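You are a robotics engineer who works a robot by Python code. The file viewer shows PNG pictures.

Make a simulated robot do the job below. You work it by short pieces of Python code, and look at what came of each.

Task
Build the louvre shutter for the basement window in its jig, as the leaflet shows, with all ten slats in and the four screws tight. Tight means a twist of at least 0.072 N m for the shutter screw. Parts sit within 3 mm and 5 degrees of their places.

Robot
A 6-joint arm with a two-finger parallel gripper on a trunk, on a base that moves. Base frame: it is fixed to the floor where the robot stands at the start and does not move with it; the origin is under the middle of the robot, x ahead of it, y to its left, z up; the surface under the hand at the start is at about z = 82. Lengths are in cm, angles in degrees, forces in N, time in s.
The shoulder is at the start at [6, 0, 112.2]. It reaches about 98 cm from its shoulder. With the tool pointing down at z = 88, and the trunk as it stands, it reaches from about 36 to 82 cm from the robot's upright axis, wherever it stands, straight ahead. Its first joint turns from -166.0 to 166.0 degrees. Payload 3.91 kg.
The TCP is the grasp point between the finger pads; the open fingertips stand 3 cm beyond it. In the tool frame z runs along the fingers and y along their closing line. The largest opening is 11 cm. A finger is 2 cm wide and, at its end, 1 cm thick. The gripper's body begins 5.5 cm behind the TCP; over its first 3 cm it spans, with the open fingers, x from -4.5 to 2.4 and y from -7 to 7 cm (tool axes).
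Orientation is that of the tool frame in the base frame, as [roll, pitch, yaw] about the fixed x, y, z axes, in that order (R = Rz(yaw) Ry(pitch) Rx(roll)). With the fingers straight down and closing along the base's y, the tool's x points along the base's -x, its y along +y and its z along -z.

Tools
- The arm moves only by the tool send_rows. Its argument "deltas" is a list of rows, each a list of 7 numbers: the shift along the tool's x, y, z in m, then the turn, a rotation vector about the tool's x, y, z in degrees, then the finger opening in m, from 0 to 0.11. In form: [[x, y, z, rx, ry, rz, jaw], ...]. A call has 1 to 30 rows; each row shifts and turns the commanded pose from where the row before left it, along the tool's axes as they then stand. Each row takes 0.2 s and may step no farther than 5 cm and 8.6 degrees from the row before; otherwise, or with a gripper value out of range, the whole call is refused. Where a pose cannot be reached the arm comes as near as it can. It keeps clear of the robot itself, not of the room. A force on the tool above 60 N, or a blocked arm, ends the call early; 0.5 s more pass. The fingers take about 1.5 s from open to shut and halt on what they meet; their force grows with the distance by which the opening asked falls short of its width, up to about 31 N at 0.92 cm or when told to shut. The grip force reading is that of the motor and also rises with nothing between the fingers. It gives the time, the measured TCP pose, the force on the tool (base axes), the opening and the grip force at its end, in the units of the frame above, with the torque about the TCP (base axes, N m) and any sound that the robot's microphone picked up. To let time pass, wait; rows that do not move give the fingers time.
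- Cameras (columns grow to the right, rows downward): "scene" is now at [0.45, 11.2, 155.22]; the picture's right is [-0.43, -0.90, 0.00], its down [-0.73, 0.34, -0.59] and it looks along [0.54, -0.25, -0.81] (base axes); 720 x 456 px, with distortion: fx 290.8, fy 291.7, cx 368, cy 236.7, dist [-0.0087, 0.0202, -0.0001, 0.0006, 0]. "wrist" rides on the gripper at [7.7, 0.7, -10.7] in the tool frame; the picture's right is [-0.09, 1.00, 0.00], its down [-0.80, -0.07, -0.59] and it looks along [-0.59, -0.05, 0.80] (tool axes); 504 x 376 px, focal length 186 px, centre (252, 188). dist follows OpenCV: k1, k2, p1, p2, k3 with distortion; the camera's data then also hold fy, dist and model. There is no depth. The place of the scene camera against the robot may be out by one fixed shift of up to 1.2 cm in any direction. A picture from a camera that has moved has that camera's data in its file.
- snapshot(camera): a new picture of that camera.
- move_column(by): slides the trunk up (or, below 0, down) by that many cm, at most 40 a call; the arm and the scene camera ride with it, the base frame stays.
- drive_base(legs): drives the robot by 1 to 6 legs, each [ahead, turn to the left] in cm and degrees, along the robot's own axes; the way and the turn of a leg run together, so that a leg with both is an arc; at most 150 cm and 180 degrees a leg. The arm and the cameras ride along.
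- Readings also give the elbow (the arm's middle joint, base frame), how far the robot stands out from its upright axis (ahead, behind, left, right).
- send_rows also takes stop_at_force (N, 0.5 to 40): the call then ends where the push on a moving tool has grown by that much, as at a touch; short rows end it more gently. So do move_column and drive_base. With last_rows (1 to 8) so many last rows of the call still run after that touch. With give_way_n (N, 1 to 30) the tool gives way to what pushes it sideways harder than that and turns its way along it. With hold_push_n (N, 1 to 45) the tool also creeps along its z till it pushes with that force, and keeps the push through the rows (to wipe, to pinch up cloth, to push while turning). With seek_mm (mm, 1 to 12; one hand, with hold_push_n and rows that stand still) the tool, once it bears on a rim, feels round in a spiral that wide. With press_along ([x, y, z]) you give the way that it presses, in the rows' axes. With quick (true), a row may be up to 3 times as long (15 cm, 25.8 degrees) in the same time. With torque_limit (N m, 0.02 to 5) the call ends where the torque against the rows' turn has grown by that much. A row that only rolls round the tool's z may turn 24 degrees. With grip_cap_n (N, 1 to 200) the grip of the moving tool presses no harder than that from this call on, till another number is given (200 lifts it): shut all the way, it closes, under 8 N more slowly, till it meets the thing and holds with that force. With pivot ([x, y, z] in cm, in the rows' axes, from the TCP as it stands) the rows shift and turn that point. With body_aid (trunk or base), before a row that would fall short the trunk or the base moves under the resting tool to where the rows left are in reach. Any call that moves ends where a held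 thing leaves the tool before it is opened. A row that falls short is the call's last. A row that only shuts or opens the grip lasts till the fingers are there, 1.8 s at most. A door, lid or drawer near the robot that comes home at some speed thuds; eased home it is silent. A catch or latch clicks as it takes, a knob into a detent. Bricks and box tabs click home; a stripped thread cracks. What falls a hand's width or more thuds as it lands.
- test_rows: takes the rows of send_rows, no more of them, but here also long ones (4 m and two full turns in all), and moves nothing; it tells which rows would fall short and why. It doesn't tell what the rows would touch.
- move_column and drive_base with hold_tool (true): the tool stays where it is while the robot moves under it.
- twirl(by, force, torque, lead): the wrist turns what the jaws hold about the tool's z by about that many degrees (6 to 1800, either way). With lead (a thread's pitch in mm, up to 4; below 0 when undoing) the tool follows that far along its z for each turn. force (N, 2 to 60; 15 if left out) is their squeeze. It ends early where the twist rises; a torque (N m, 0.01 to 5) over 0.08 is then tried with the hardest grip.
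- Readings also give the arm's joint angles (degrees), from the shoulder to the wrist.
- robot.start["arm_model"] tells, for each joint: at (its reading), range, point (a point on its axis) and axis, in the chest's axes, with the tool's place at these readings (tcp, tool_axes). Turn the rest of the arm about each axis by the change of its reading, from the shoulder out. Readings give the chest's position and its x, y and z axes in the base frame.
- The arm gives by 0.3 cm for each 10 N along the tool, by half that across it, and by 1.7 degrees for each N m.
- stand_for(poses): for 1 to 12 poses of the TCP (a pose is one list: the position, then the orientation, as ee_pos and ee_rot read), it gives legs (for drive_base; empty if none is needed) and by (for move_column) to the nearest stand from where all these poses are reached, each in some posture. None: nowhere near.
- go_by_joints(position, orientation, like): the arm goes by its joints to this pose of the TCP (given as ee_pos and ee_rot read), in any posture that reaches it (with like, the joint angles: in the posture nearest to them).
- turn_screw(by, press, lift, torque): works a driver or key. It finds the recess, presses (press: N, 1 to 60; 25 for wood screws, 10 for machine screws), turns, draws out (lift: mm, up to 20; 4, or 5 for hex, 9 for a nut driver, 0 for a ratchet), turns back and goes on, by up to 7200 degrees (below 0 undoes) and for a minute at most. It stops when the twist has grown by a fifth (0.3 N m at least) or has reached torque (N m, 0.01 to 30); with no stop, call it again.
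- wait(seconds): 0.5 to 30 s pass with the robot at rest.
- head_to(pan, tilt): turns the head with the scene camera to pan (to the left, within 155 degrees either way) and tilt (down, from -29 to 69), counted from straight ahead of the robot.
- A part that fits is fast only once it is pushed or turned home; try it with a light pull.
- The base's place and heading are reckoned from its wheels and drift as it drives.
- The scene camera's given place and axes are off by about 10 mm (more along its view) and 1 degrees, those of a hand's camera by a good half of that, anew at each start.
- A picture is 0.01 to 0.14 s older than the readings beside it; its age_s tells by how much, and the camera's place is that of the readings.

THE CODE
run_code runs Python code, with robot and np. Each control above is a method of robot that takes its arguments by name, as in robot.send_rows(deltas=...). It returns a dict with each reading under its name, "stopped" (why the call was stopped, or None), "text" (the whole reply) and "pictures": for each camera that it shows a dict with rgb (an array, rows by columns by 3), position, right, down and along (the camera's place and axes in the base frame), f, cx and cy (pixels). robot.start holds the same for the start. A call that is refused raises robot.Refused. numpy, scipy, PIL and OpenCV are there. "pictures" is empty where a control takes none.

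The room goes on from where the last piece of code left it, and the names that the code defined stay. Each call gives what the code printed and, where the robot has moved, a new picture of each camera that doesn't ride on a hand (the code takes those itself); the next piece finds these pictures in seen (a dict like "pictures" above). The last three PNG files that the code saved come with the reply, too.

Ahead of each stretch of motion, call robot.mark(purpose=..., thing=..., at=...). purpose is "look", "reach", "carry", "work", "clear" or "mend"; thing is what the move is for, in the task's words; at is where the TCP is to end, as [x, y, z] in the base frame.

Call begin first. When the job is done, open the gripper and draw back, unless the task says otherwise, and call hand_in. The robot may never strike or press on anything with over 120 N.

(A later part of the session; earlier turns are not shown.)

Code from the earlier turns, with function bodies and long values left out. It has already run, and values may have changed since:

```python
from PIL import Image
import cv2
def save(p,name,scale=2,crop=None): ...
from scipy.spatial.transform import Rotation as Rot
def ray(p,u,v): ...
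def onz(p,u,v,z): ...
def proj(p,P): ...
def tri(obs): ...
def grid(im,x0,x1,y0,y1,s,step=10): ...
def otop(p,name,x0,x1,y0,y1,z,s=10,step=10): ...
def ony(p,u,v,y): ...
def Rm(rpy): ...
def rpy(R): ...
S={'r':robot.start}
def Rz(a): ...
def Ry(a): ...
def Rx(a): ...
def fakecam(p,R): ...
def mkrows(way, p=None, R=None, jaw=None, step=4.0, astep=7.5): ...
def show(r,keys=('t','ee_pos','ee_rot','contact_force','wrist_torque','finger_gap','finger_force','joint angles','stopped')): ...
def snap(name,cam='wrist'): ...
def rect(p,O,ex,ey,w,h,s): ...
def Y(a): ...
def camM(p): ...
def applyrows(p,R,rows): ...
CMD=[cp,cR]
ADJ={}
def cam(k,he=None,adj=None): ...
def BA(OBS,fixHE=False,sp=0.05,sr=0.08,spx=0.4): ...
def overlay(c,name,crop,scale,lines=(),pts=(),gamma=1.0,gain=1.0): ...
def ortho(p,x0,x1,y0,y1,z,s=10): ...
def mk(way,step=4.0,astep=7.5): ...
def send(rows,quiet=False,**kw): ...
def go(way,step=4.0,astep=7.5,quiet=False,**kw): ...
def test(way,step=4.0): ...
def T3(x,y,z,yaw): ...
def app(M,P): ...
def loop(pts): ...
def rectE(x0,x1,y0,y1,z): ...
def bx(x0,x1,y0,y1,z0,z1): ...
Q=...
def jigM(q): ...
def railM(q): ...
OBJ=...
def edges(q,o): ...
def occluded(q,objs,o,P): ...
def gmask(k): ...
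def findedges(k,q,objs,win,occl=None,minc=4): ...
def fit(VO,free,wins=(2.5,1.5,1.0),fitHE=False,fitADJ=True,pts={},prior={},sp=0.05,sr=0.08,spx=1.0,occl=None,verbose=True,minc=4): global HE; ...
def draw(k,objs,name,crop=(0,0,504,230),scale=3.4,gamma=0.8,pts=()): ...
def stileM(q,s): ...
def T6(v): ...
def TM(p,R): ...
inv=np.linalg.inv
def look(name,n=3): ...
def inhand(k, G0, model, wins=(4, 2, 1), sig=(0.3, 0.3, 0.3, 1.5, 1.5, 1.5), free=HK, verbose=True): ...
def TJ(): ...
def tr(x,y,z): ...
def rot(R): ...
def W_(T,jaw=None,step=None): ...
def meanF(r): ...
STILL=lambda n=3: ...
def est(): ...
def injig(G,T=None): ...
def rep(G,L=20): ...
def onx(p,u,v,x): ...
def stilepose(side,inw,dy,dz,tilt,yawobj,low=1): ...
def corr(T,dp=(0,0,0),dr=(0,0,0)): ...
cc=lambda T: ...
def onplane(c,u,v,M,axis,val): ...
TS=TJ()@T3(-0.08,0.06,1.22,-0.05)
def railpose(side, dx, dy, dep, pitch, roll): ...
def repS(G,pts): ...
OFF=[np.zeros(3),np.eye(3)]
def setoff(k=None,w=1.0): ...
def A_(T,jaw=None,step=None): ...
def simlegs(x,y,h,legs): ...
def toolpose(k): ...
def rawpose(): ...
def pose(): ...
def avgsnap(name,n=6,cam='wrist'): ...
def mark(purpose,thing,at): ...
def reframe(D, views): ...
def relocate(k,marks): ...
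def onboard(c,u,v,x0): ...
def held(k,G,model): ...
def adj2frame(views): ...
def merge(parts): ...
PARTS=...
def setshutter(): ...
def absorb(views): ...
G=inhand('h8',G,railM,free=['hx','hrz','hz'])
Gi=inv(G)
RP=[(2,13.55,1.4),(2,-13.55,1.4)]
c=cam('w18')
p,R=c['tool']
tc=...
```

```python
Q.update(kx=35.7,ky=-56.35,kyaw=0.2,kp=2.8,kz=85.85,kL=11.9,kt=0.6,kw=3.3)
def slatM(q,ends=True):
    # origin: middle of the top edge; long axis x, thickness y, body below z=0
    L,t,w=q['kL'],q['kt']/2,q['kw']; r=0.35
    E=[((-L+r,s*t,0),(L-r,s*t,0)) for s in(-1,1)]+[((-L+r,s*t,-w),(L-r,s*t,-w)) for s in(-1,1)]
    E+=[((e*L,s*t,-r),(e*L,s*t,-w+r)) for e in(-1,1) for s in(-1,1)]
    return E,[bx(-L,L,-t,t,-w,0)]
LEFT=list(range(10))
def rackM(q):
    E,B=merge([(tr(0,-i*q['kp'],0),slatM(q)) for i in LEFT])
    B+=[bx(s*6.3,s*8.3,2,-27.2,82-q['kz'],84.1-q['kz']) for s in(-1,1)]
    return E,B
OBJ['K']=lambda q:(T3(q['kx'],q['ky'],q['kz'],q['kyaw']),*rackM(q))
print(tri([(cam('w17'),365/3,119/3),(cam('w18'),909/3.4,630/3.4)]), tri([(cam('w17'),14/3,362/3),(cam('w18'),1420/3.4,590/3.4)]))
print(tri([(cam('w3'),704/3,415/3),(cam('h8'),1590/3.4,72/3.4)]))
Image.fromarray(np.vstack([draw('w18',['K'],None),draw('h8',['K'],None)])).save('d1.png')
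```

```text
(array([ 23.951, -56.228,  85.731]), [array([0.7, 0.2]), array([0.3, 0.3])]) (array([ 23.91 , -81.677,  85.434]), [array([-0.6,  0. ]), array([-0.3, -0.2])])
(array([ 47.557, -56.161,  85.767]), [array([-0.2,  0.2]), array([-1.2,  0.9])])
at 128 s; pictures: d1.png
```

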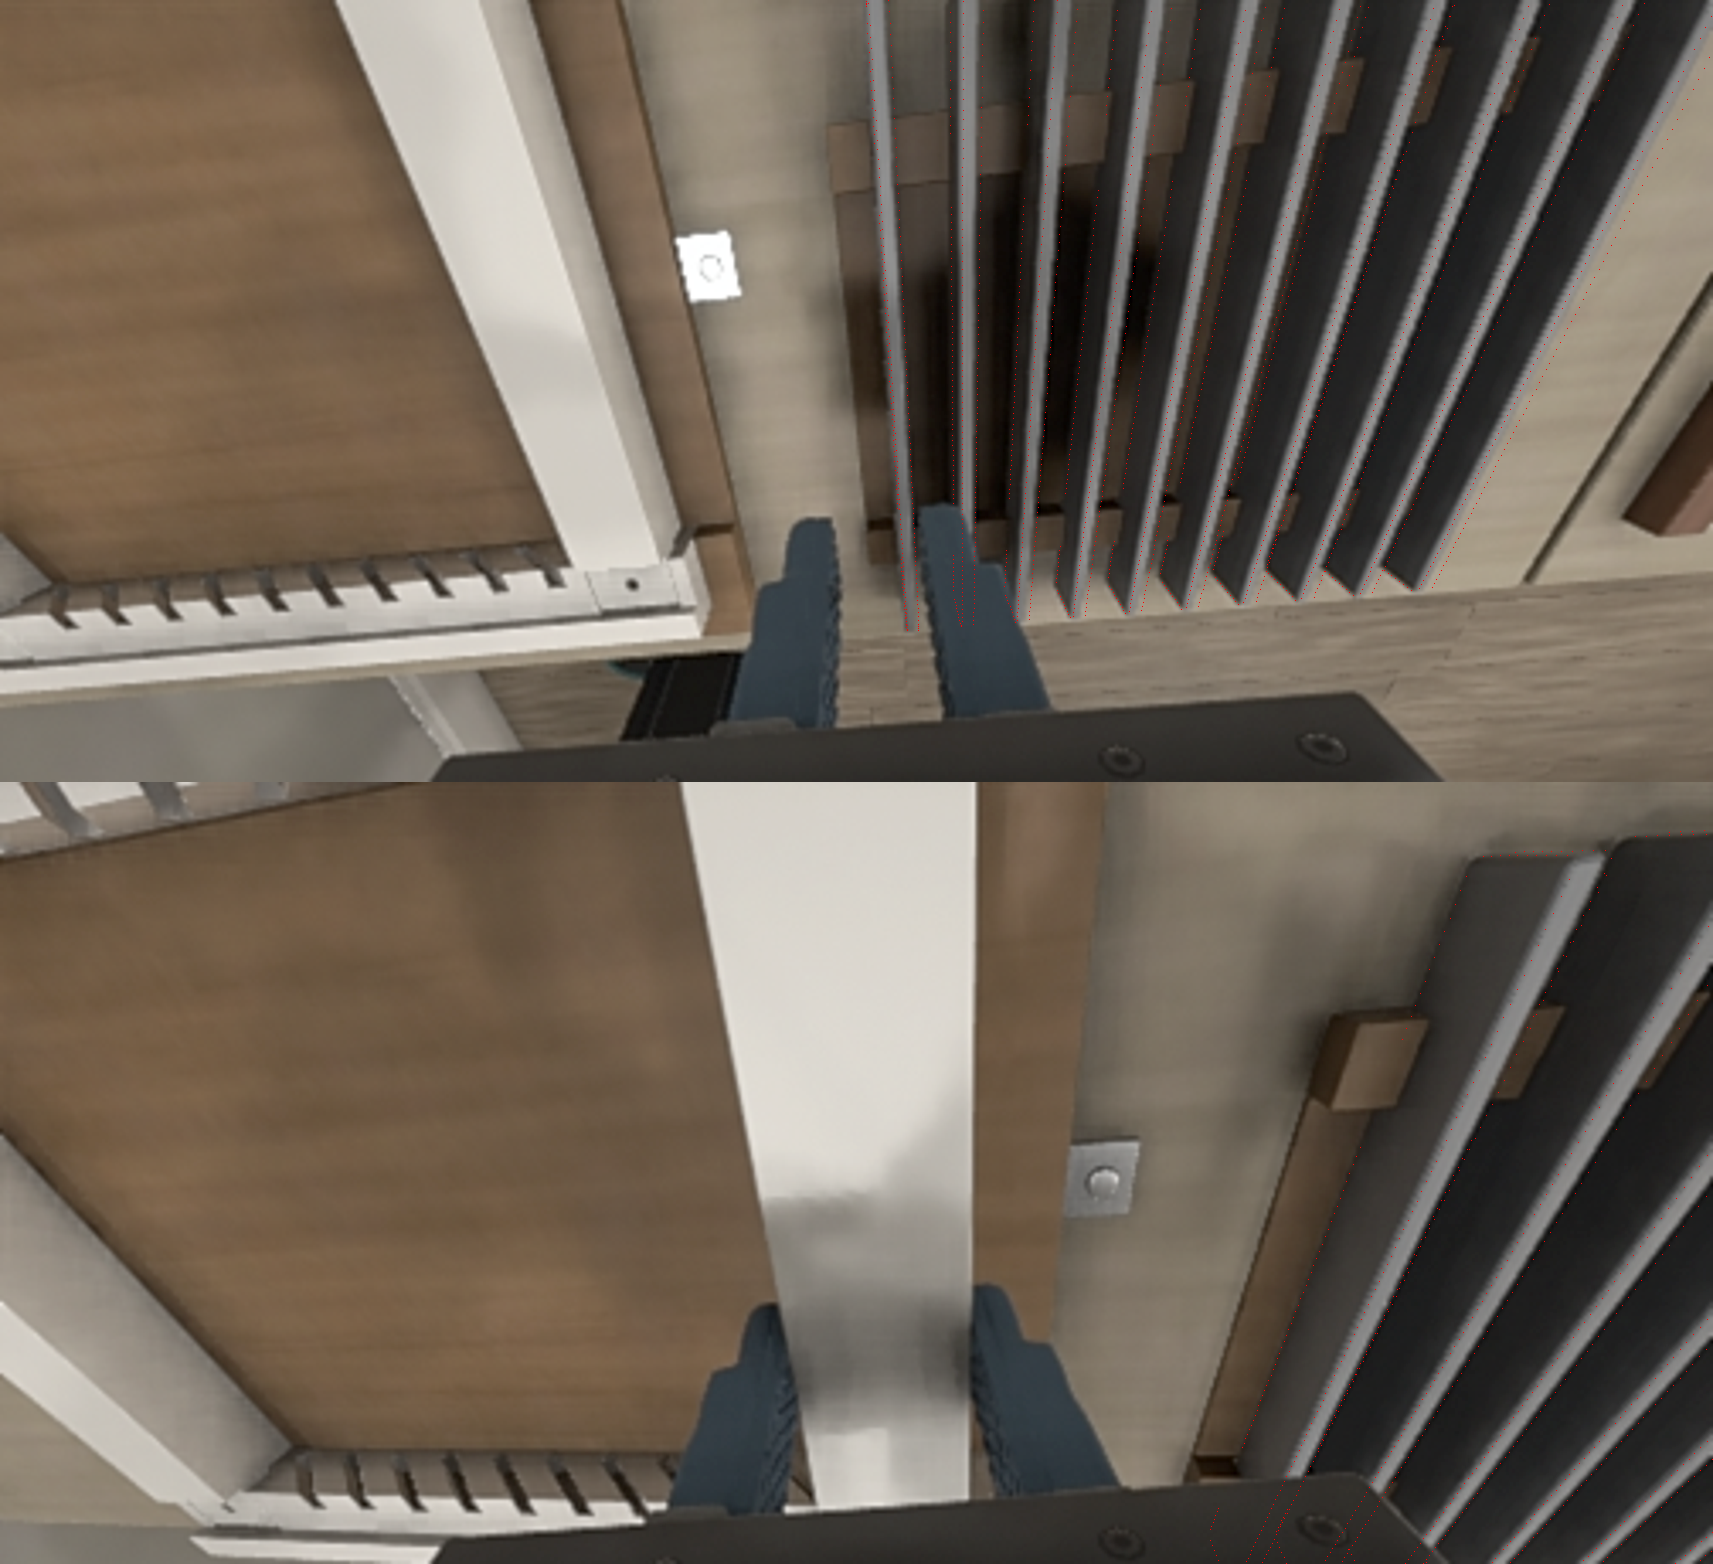

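```python
Q.update(ky=-56.2,kz=85.75,kw=3.2,kL=11.85,kx=35.75)
OBJ['J0']=OBJ['jig']
fit({'w3':['K','J0'],'w17':['K','S'],'h8':['K','S'],'w18':['K','S']},['kx','ky','kyaw','kp','kz','kL','kt','kw','gx','gy','grz'],wins=(2,1.5,1,1),sp=0.06,sr=0.1)
a=draw('h8',['K'],None,(400,0,504,50),16); b=draw('w18',['K'],None,(255,155,430,195),1664/175); c_=draw('w17',['K'],None,(60,30,164,80),16)
Image.fromarray(np.vstack([a,b[:,:1664],c_])).save('d1.png')
```

```text
kx=35.76(0.03)  ky=-56.29(0.02)  kyaw=0.31(0.04)  kp=2.79(0.00)  kz=85.79(0.03)  kL=11.83(0.01)  kt=0.54(0.00)  kw=3.29(0.01)  gx=0.00(0.03)  gy=0.01(0.02)  grz=0.11(0.05)
w3/K:n2848 med0.12  w3/J0:n310 med0.13  w17/K:n2206 med0.13  w17/S:n677 med0.13  h8/K:n1264 med0.13  h8/S:n685 med0.25  w18/K:n3040 med0.12  w18/S:n969 med0.13
{'w3': array([ 0.076,  0.038,  0.02 , -0.053, -0.137, -0.022]), 'w17': array([-0.005,  0.007,  0.102, -0.02 , -0.125,  0.146]), 'h8': array([-0.013, -0.037, -0.008,  0.045,  0.082, -0.038]), 'w18': array([ 0.042, -0.05 ,  0.1  ,  0.108,  0.003, -0.002])}
at 128 s; pictures: d1.png
```

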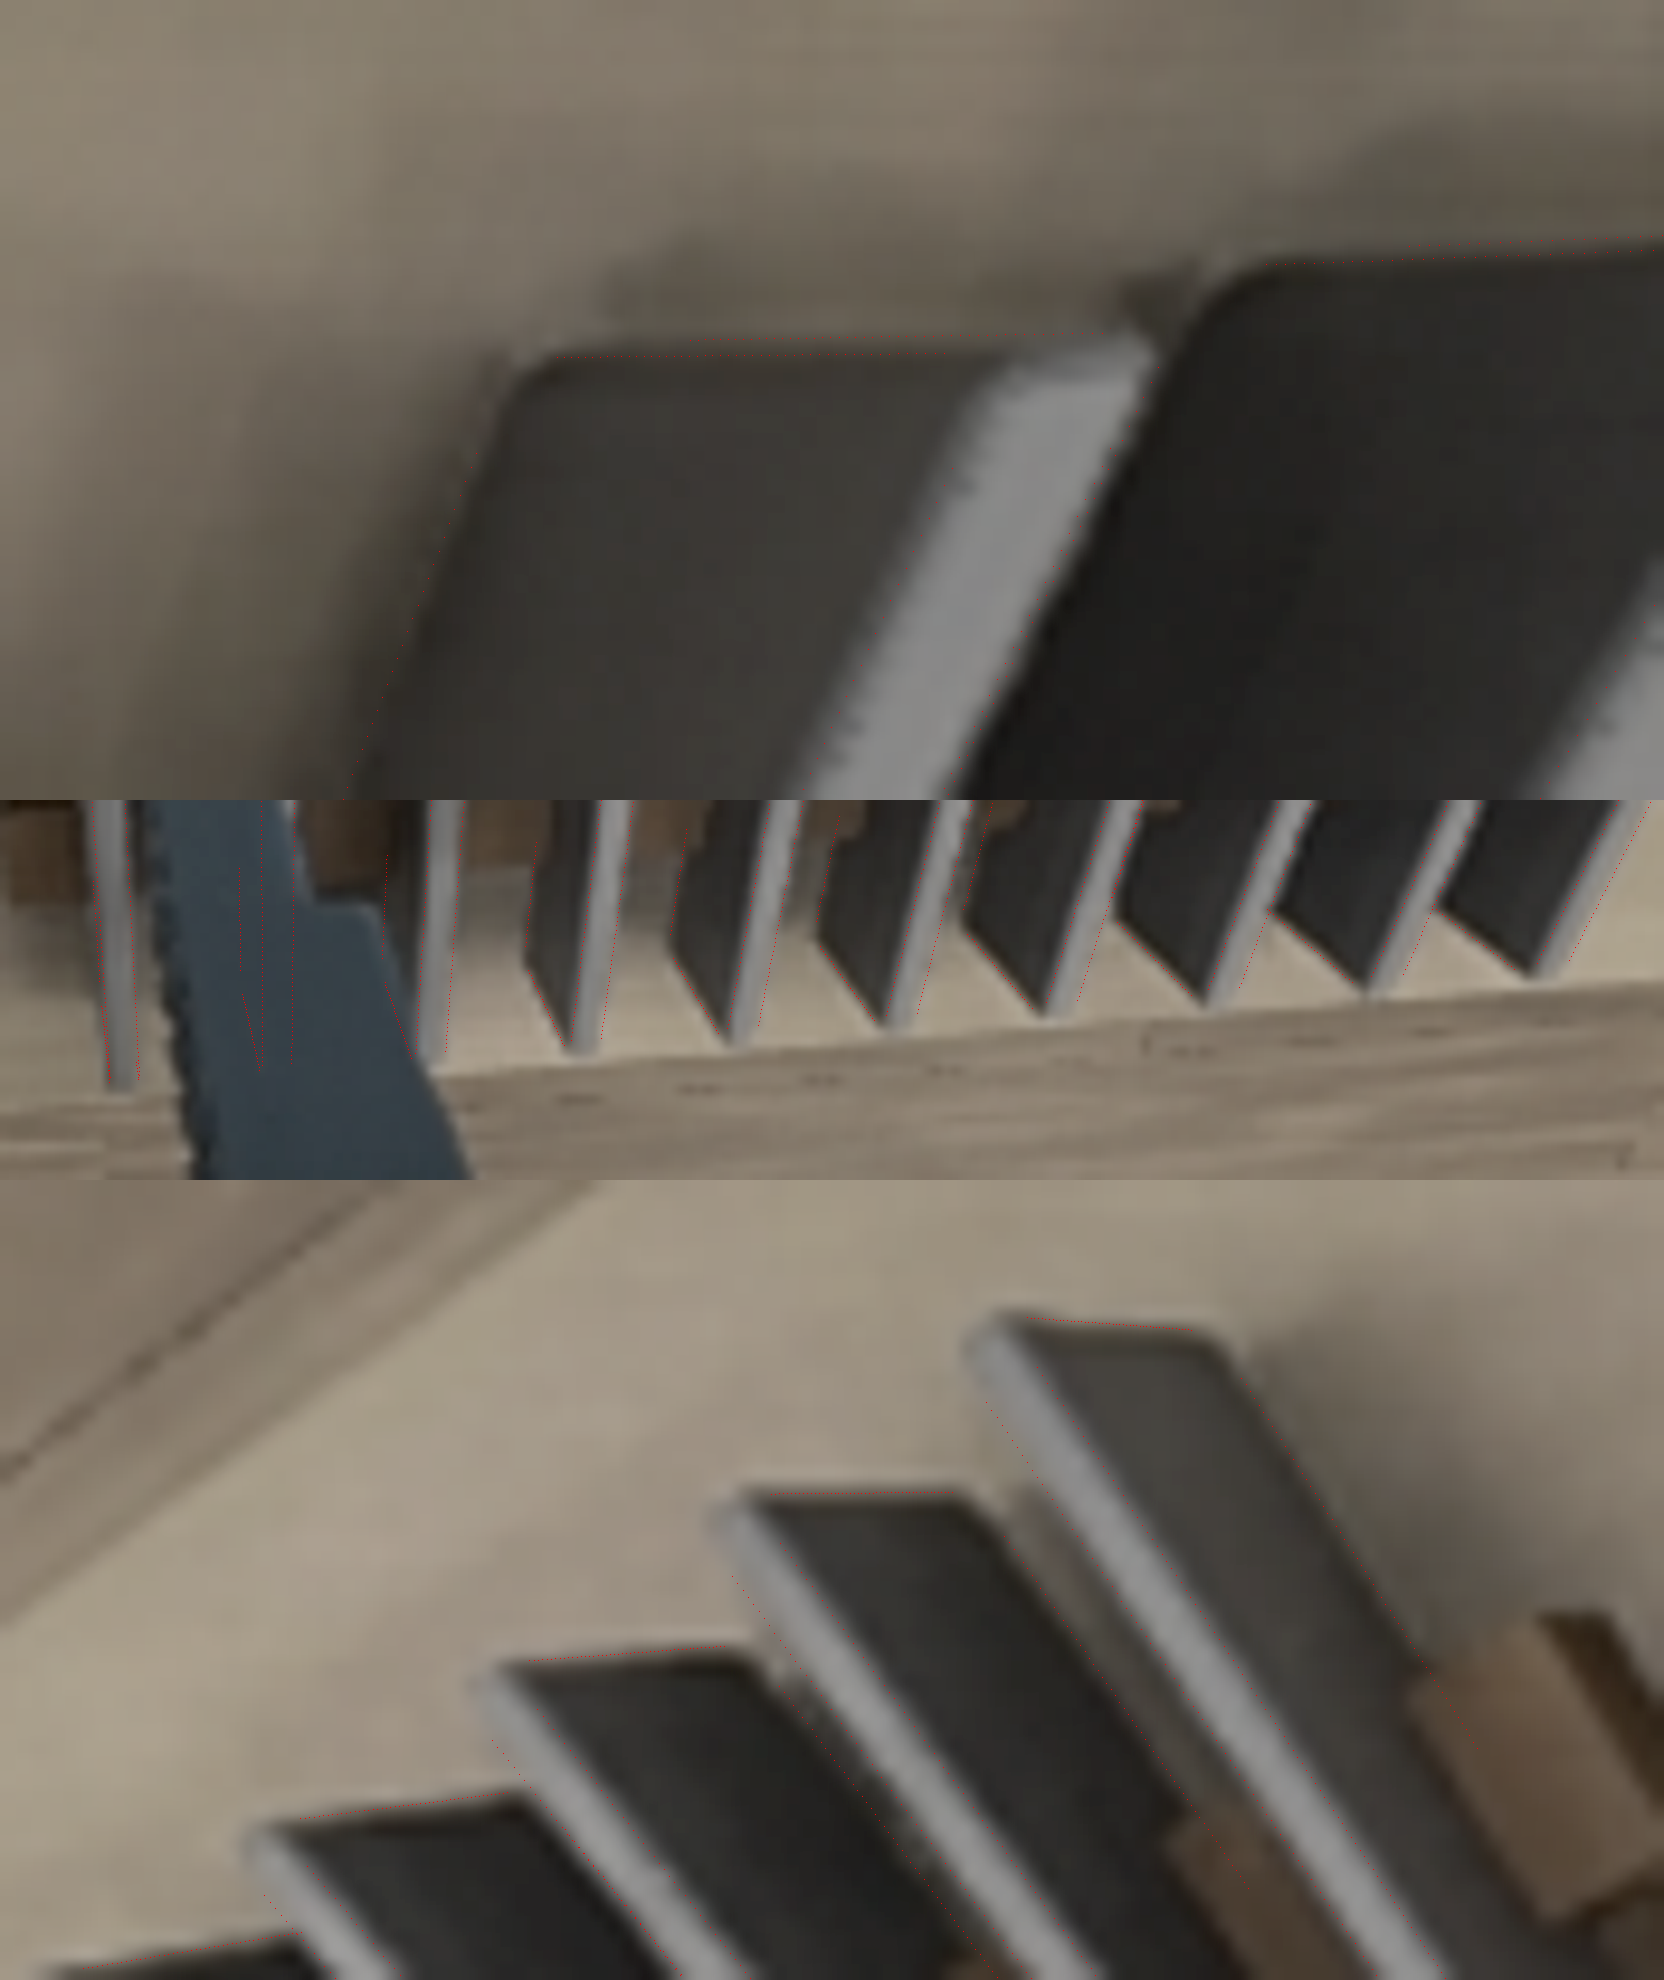

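```python
absorb([]) if False else None
Q.update(gx=0.,gy=0.,grz=0.,kt=0.52,kL=11.85,kw=3.32)
def slatH(q):
    E,B=slatM(q); L,t=q['kL'],q['kt']/2
    return E+[((e*L,-t,-0.15),(e*L,t,-0.15)) for e in(-1,1)],B
def slatpose(k,s,n=0.,dx=0.,lean=45.):
    # k = 0..9 from the left; s: top edge along the slot from the slot's mouth; n: toward the lower wall
    return TS@tr(dx,11.61-2.8*k,3.24)@rot(Rx(lean))@tr(0,-n,s)
def rackpose(i): return T3(Q['kx'],Q['ky'],Q['kz'],Q['kyaw'])@tr(0,-i*Q['kp'],0)
XO=2.6
def pick(i,depth=1.2,via=()):
    Tg=rackpose(i)@tr(XO,0,3-depth)@rot(Y(180)); Tg[:3,3]+=POFF
    mark('reach','slat',Tg[:3,3])
    go(list(via)+[(Tg[:3,3]+[0,0,depth+1.2],Tg[:3,:3],1.6),(Tg[:3,3],None,None,1.2),(None,None,None)],quiet=True)
    k='p%d'%i; look(k,2)
    fit({k:['K']},[],wins=(3,1.5,1),sp=0.08,sr=0.1,verbose=False)
    G0=inv(TM(*cam(k)['tool']))@rackpose(i); print('pick',i,'slat in tool',G0[:3,3],'adj',ADJ[k],'F',S['r']['contact_force'])
    return G0
def hover(i,G0,k=None,s=4.6):
    k=i if k is None else k
    G0=G0.copy(); G0[1,3]=0
    go([(None,None,0.0)],quiet=True); print('   gap',S['r']['finger_gap'],S['r']['finger_force'])
    if i in LEFT: LEFT.remove(i)
    TH=slatpose(k,s,-0.1)@inv(G0); mark('carry','slat',(slatpose(k,-0.3)@inv(G0))[:3,3])
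    p=CMD[0].copy(); mid=(p+TH[:3,3])/2; mid[2]=96.5
    Rmid=Rot.from_rotvec(0.65*Rot.from_matrix(TH[:3,:3]@CMD[1].T).as_rotvec()).as_matrix()@CMD[1]
    go([(p+[0,0,2.2],None,None,1.5),(p+[0,1,6.5],None,None),(mid,Rmid,None),A_(slatpose(k,s+2,-0.1)@inv(G0)),A_(TH,None,1.5),(None,None,None)])
    return G0
def measure(name,G0):
    look(name,3); G=inhand(name,G0,slatH,wins=(3,1.5,1),free=['hx','hy','hz','hrz'],sig=(.15,.1,.1,1,1,.7))
    held(name,G,slatH); fit({name:['S']},[],wins=(3,2,1.2,1),sp=0.1,sr=0.15,occl=['H']); held(name,G,slatH)
    return G
def inslot(k,T):
    M=inv(slatpose(k,0))@T; e=[app(M,(x,0,-Q['kw'])) for x in(11.85,-11.85)]
    print('   bottom ends (x, -n, s): far',e[0],'near',e[1],'rot',rpy(M[:3,:3])); return M
POFF=np.array([0.15,0.0,-0.25]); OFF[0]=np.array([0.1,-0.05,-0.25]); OFF[1]=np.eye(3)
G0=pick(0); G0=hover(0,G0); G=measure('i0',G0); inslot(0,TM(*cam('i0')['tool'])@G)
draw('i0',['H','S'],'d1.png'); draw('p0',['K'],'d2.png')
```

```text
pick 0 slat in tool [-2.863  0.063  1.77 ] adj [ 0.053  0.026  0.047  0.077 -0.005  0.047] F [-0.5, 0.0, -0.7]
   gap 0.5 31.0
t: 133.7 | ee_pos: [42.44, -18.85, 91.09] | ee_rot: [-134.8, 0.0, -0.2] | contact_force: [-0.1, 0.5, 0.2] | wrist_torque: [0.02, 0.02, 0.01] | finger_gap: 0.5 | finger_force: 30.7 | joint angles: [-13.8, 43.2, 0.0, 116.1, 67.0, 50.3, 117.2] | stopped: None
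   >> joints allow a turn about the tool's z of: [50.0, -290.0]
   meas-cmd [-0.036 -0.032  0.31 ] [ 0.084 -0.055  0.213]
hx=-0.00(0.01)  hy=0.12(0.03)  hz=-0.02(0.10)  hrz=-0.97(0.17)
i0/H:n140 med0.33

i0/S:n746 med0.25
{'i0': array([-0.051, -0.025, -0.178,  0.038, -0.172,  0.07 ])}
   bottom ends (x, -n, s): far [11.962 -0.025  1.162] near [-11.737   0.231   1.175] rot [ 0.129  0.03  -0.619]
at 134 s; pictures: scene, d1.png, d2.png
```

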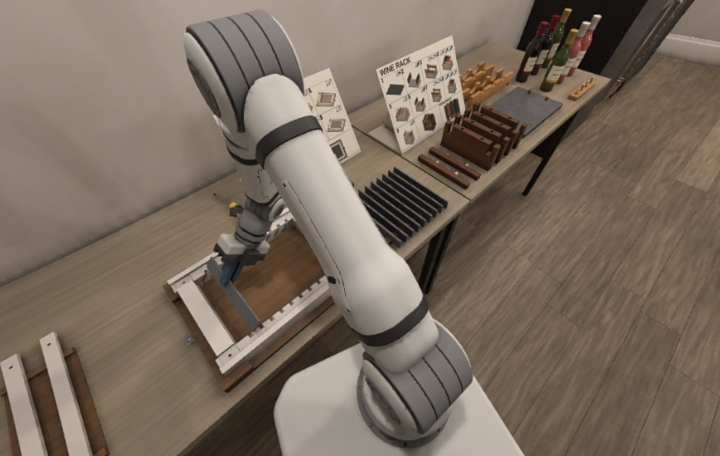

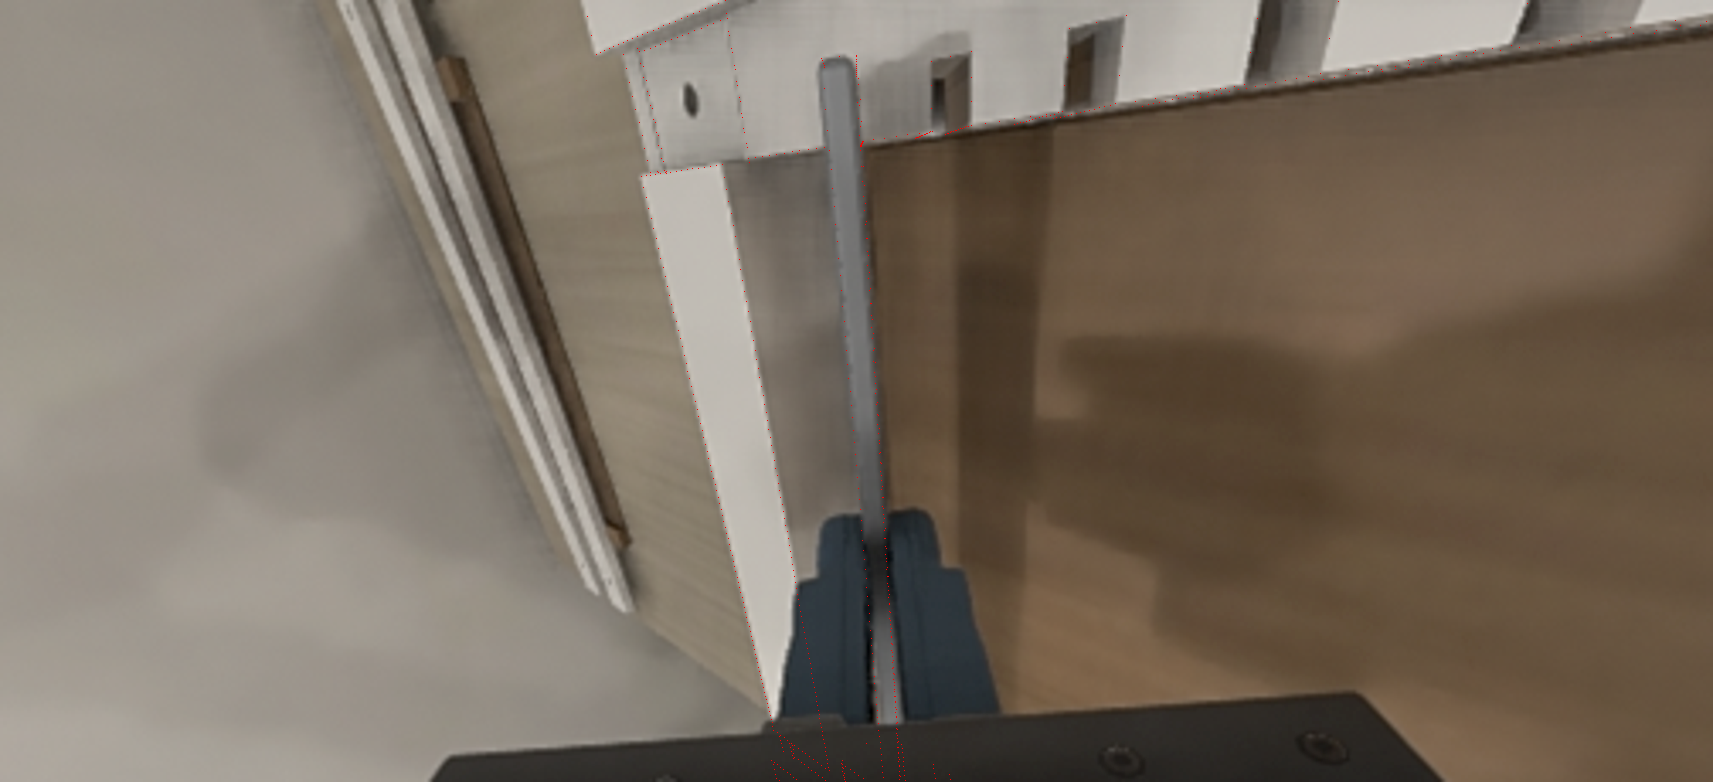

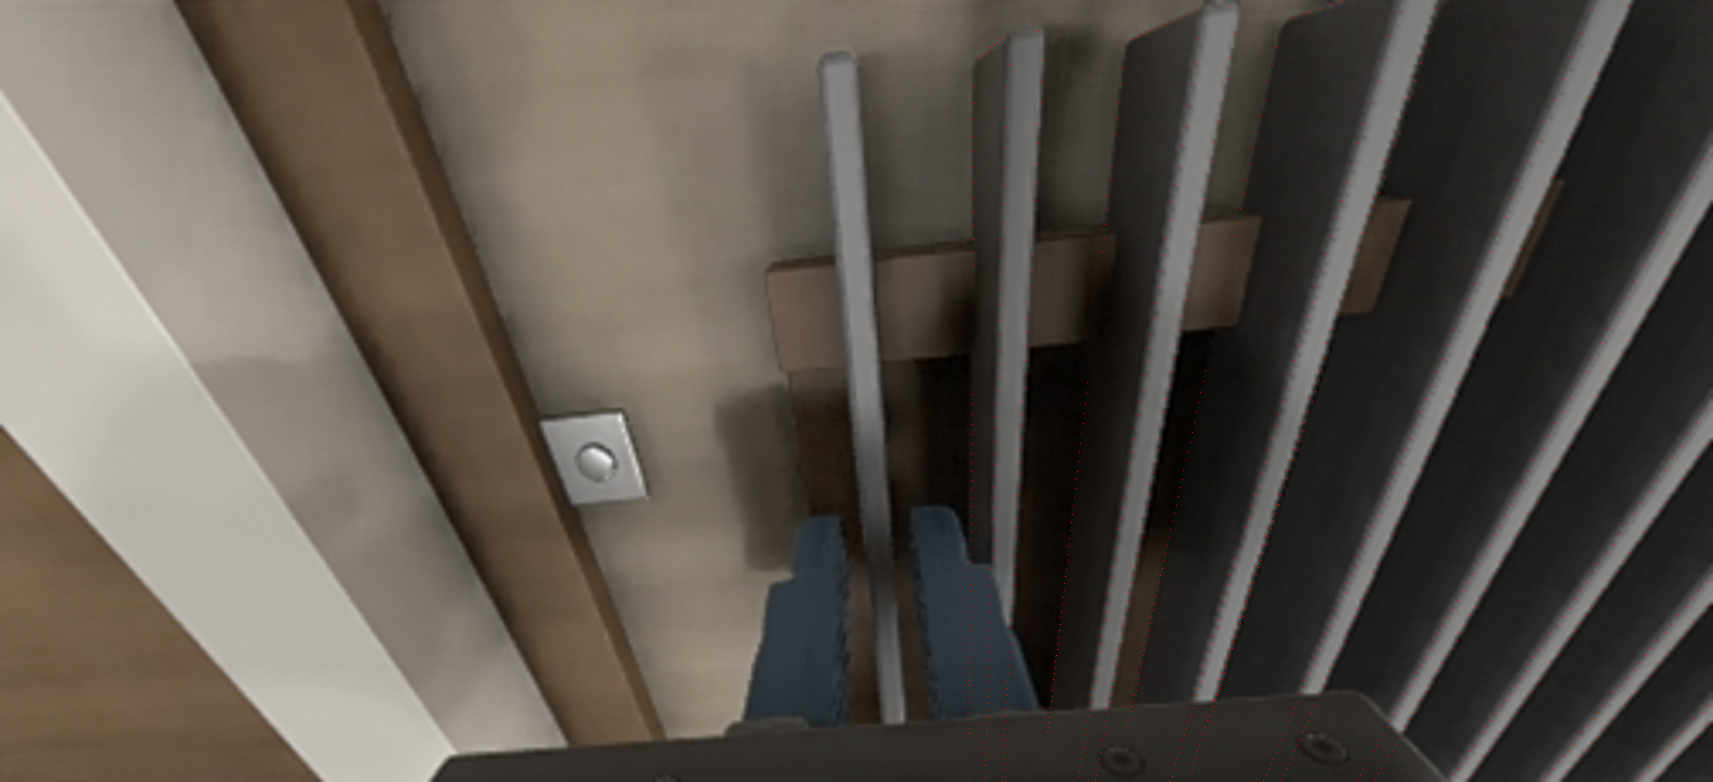

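```python
def toolcam(k):
    c=cam(k); p,R=c['tool']; return dict(position=R.T@(c['position']-p),right=R.T@c['right'],down=R.T@c['down'],along=R.T@c['along'],f=c['f'],cx=252.,cy=188.,rgb=c['rgb'])
def toolortho(k,z,x0,x1,y0,y1,sx=50,sy=200):
    xs=x1-np.arange(int((x1-x0)*sx))/sx; ys=y0+np.arange(int((y1-y0)*sy))/sy
    X,Y_=np.meshgrid(xs,ys,indexing='ij'); tc=toolcam(k)
    uv=(proj(tc,np.stack([X.ravel(),Y_.ravel(),np.full(X.size,z)],1))-0.5).astype(np.float32)
    return cv2.remap(tc['rgb'],uv[:,0].reshape(X.shape),uv[:,1].reshape(X.shape),cv2.INTER_CUBIC),xs,ys
ims=[]
for k in('p0','i0'):
    im,xs,ys=toolortho(k,1.8,-2.5,9.6,-1.5,1.5,80,260); im=im.copy()
    for y in(-0.25,0,0.25): im[::6,int((y+1.5)*260)]=(255,0,0)
    ims.append(im)
Image.fromarray(np.hstack(ims)).save('d1.png'); print(G, rpy(G[:3,:3]), rpy(G0[:3,:3]))
```

```text
[[ 1.     0.013  0.002 -2.866]
 [ 0.013 -1.    -0.002 -0.124]
 [ 0.002  0.002 -1.     1.789]
 [ 0.     0.     0.     1.   ]] [179.881  -0.133   0.756] [179.884  -0.135  -0.213]
at 134 s; pictures: d1.png
```

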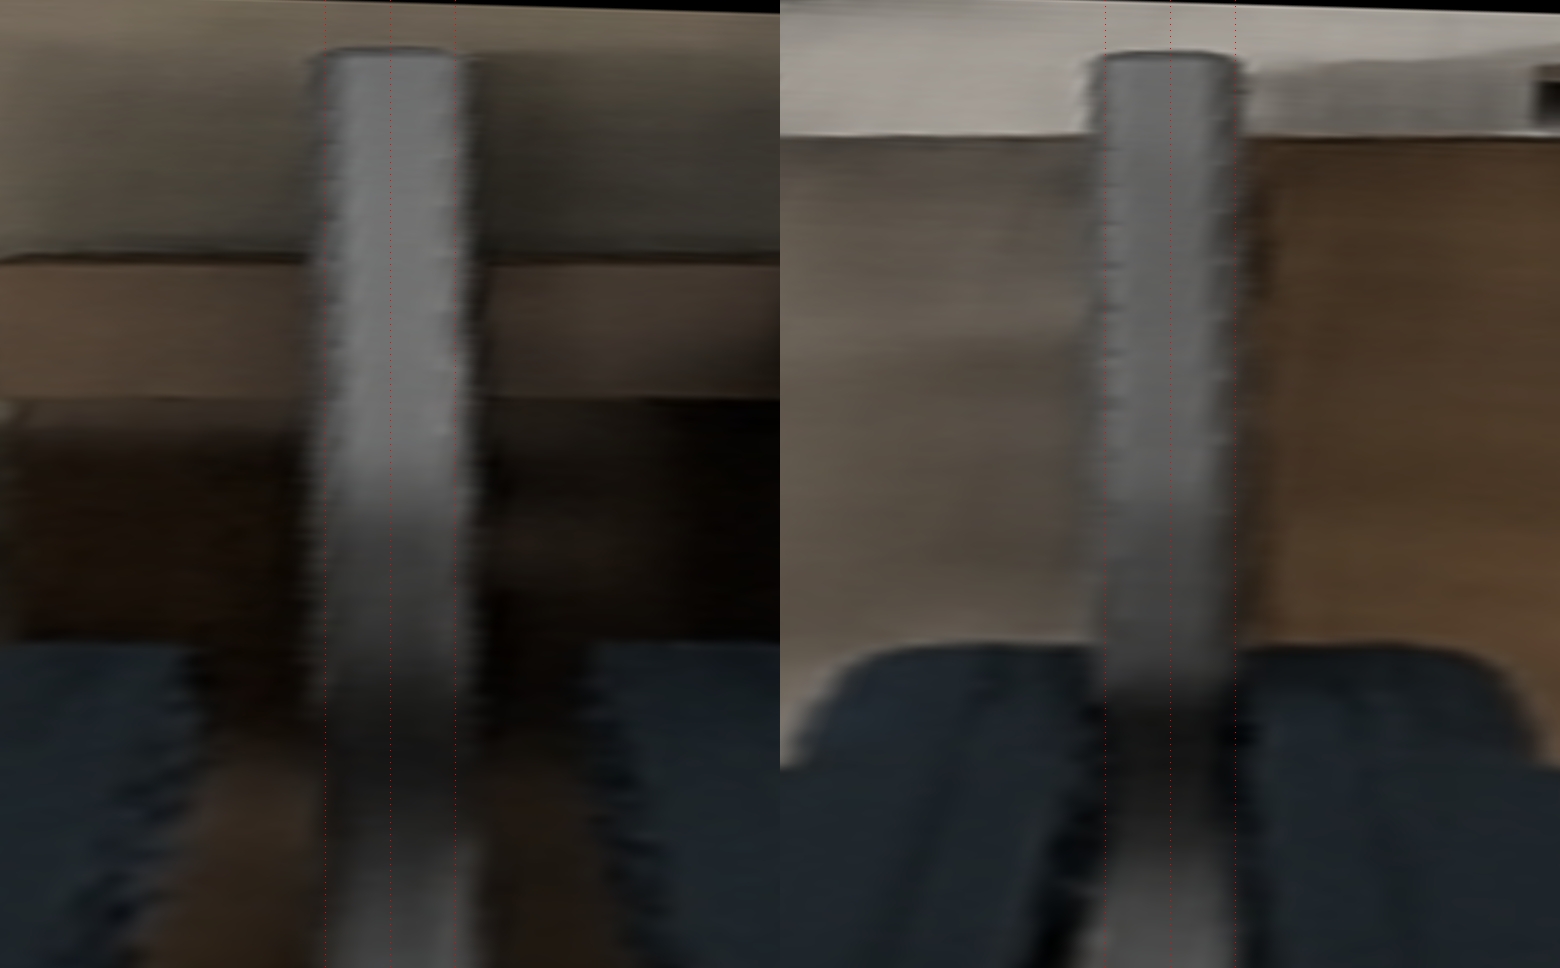

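```python
def fixG(G0):
    a=rpy(G0[:3,:3]); return TM(np.array([G0[0,3]-0.02,0,G0[2,3]]),Rm([180,a[1],0]))
Q['kt']=0.56
def measure(name,G0):
    look(name,3); G=fixG(G0)
    held(name,G,slatH); fit({name:['S']},[],wins=(3,2,1.2,1),sp=0.1,sr=0.12,occl=['H'],verbose=False); held(name,G,slatH); print('   adj',ADJ[name])
    return G
G=measure('i0',G0); inslot(0,TM(*cam('i0')['tool'])@G); setoff('i0'); Gi=inv(G); KW=Q['kw']
OFF[1]=Rot.from_rotvec(0.6*Rot.from_matrix(OFF[1]).as_rotvec()).as_matrix()
r=go([A_(slatpose(0,KW+0.2,-0.15)@Gi,None,0.5),A_(slatpose(0,KW-0.05,0.05)@Gi,None,0.15),A_(slatpose(0,KW-0.9,0.03)@Gi,None,0.25)]+STILL(2),stop_at_force=7)
G=measure('j0',G0); inslot(0,TM(*cam('j0')['tool'])@G); draw('j0',['H','S'],'d1.png',(170,0,340,60),10)
```

```text
adj [-0.049 -0.024 -0.173  0.03  -0.144  0.072]
   bottom ends (x, -n, s): far [11.945  0.014  1.181] near [-11.755  -0.036   1.201] rot [0.239 0.05  0.119]
   OFF [-0.019 -0.036 -0.106] [-0.123  0.199 -0.269]
t: 136.2 | ee_pos: [42.25, -17.27, 89.57] | ee_rot: [-134.8, 0.0, -0.2] | contact_force: [0.3, 0.0, -0.6] | wrist_torque: [-0.01, 0.0, 0.01] | finger_gap: 0.5 | finger_force: 31.4 | joint angles: [-15.6, 45.1, 0.0, 116.0, 69.8, 49.0, 115.3] | stopped: None
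   >> mean force: [0.09, -0.7, -0.3] / joints allow a turn about the tool's z of: [50.0, -280.0]
   meas-cmd [-0.132  0.073  0.269] [ 0.274 -0.024  0.224]
   adj [ 0.066 -0.067 -0.12  -0.029  0.017  0.038]
   bottom ends (x, -n, s): far [11.857 -0.004 -0.883] near [-11.843  -0.012  -0.824] rot [0.198 0.142 0.019]
at 136 s; pictures: scene, d1.png
```

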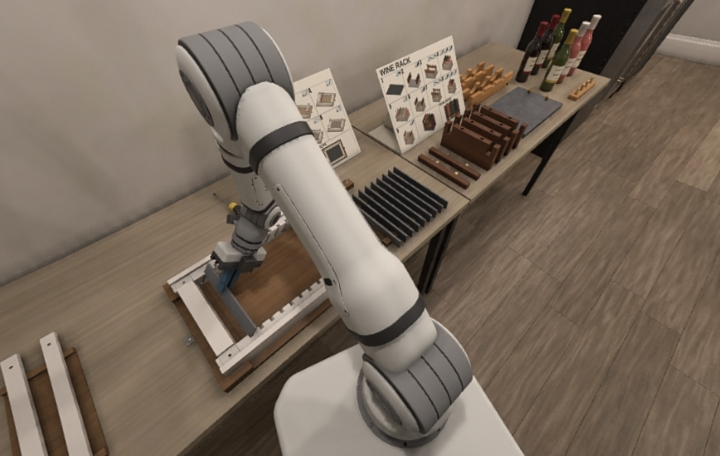

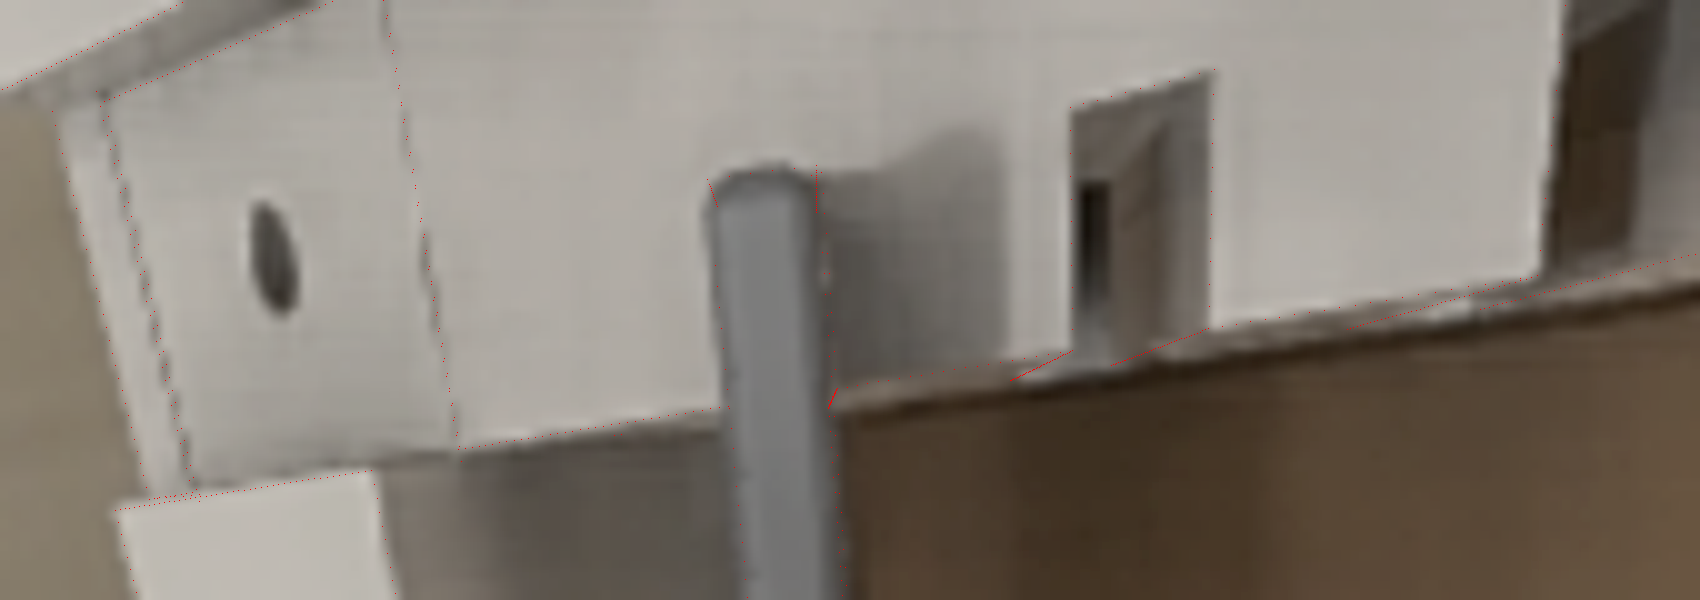

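```python
r=go([A_(slatpose(0,0.1,0.02)@Gi,None,0.5),A_(slatpose(0,-0.45,0.02)@Gi,None,0.15)]+STILL(2),stop_at_force=6)
G=measure('k0',G0); M=inslot(0,TM(*cam('k0')['tool'])@G); print(M[:3,3]); draw('k0',['H','S'],'d1.png',(170,0,340,60),10)
```

```text
t: 138.6 | ee_pos: [42.2, -15.41, 87.58] | ee_rot: [-135.0, 0.0, -0.1] | contact_force: [-1.1, -0.2, -0.8] | wrist_torque: [-0.03, -0.01, 0.01] | finger_gap: 0.5 | finger_force: 31.2 | joint angles: [-18.2, 47.6, 0.0, 115.5, 73.7, 47.4, 113.1] | stopped: None
   >> mean force: [0.1, -0.75, -1.43] / joints allow a turn about the tool's z of: [60.0, -280.0]
   meas-cmd [-0.186 -0.104  0.302] [ 0.074 -0.024  0.324]
   adj [ 0.009  0.02  -0.062 -0.049  0.039 -0.054]
   bottom ends (x, -n, s): far [11.799  0.008 -3.674] near [-11.901   0.025  -3.614] rot [-0.02   0.144 -0.042]
[-0.042  0.018 -0.324]
at 139 s; pictures: scene, d1.png
```

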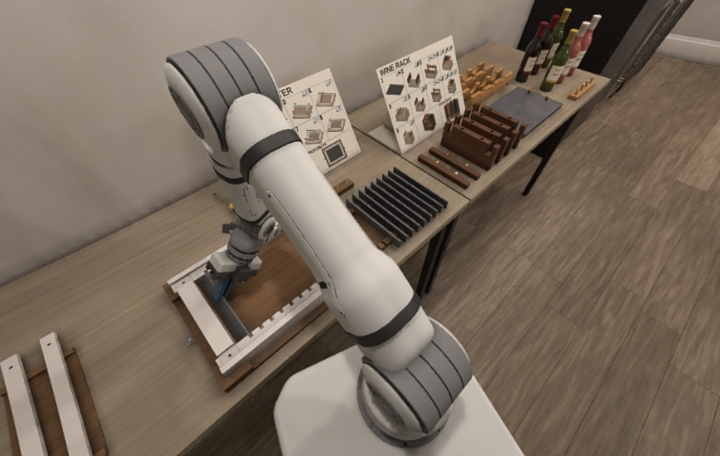

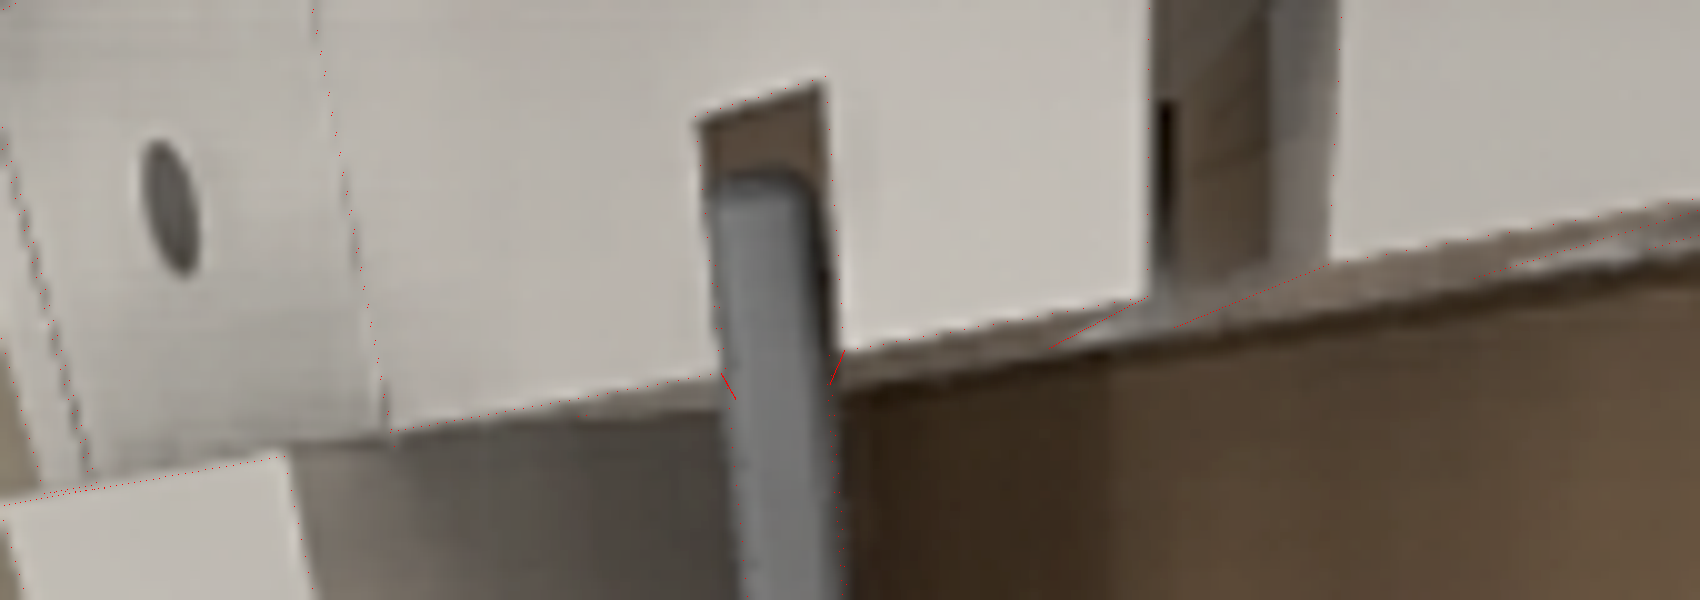

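```python
r=go([A_(slatpose(0,-0.7,0.06)@Gi,None,0.13)]+STILL(2),stop_at_force=6)
G=measure('k0',G0); M=inslot(0,TM(*cam('k0')['tool'])@G); print(M[:3,3])
```

```text
t: 139.6 | ee_pos: [42.38, -15.14, 87.52] | ee_rot: [-135.0, 0.0, -0.1] | contact_force: [-0.1, -0.4, -0.7] | wrist_torque: [-0.01, 0.01, 0.01] | finger_gap: 0.5 | finger_force: 31.3 | joint angles: [-18.3, 47.8, 0.0, 115.5, 74.0, 47.4, 113.0] | stopped: None
   >> mean force: [0.06, -0.18, -0.93] / joints allow a turn about the tool's z of: [60.0, -280.0]
   meas-cmd [-0.008  0.019  0.447] [ 0.074 -0.024  0.324]
   adj [ 0.02  -0.043 -0.13  -0.018  0.067 -0.077]
   bottom ends (x, -n, s): far [11.826  0.001 -3.851] near [-11.874   0.038  -3.804] rot [ 0.     0.114 -0.089]
[-0.017  0.019 -0.508]
at 140 s; pictures: scene
```

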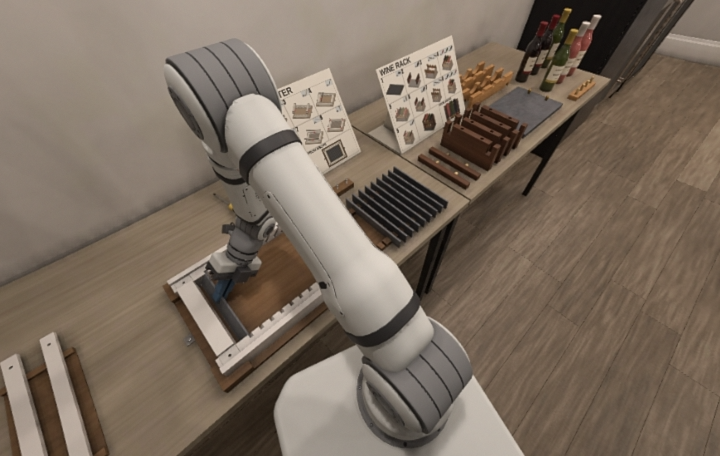

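```python
mark('clear','slat',(slatpose(0,2.5)@Gi)[:3,3])
go([(None,None,1.6)],quiet=True); look('r0',4)
Q.update(ss=-0.5,sn=0.,sx=0.,sry=0.)
def fitslat(name,k,s0=-0.5,verbose=True):
    Q.update(ss=s0,sn=0.,sx=0.,sry=0.)
    OBJ['L']=lambda q:(slatpose(k,q['ss'],q['sn'],q['sx'])@rot(Ry(q['sry'])),*slatH(q))
    fit({name:['S','L']},['ss','sn','sx'],wins=(2,1.2,1),sp=0.1,sr=0.12,prior=dict(ss=(s0,0.5),sn=(0.04,0.02),sx=(0,0.15)),verbose=verbose)
fit({'r0':['S']},[],wins=(3,2,1.2,1),sp=0.1,sr=0.12,verbose=False)
Image.fromarray(np.vstack([overlay(cam('k0'),None,(200,0,300,50),12),overlay(cam('r0'),None,(200,0,300,50),12)])).save('d1.png')
```

```text
at 140 s; pictures: scene, d1.png
```

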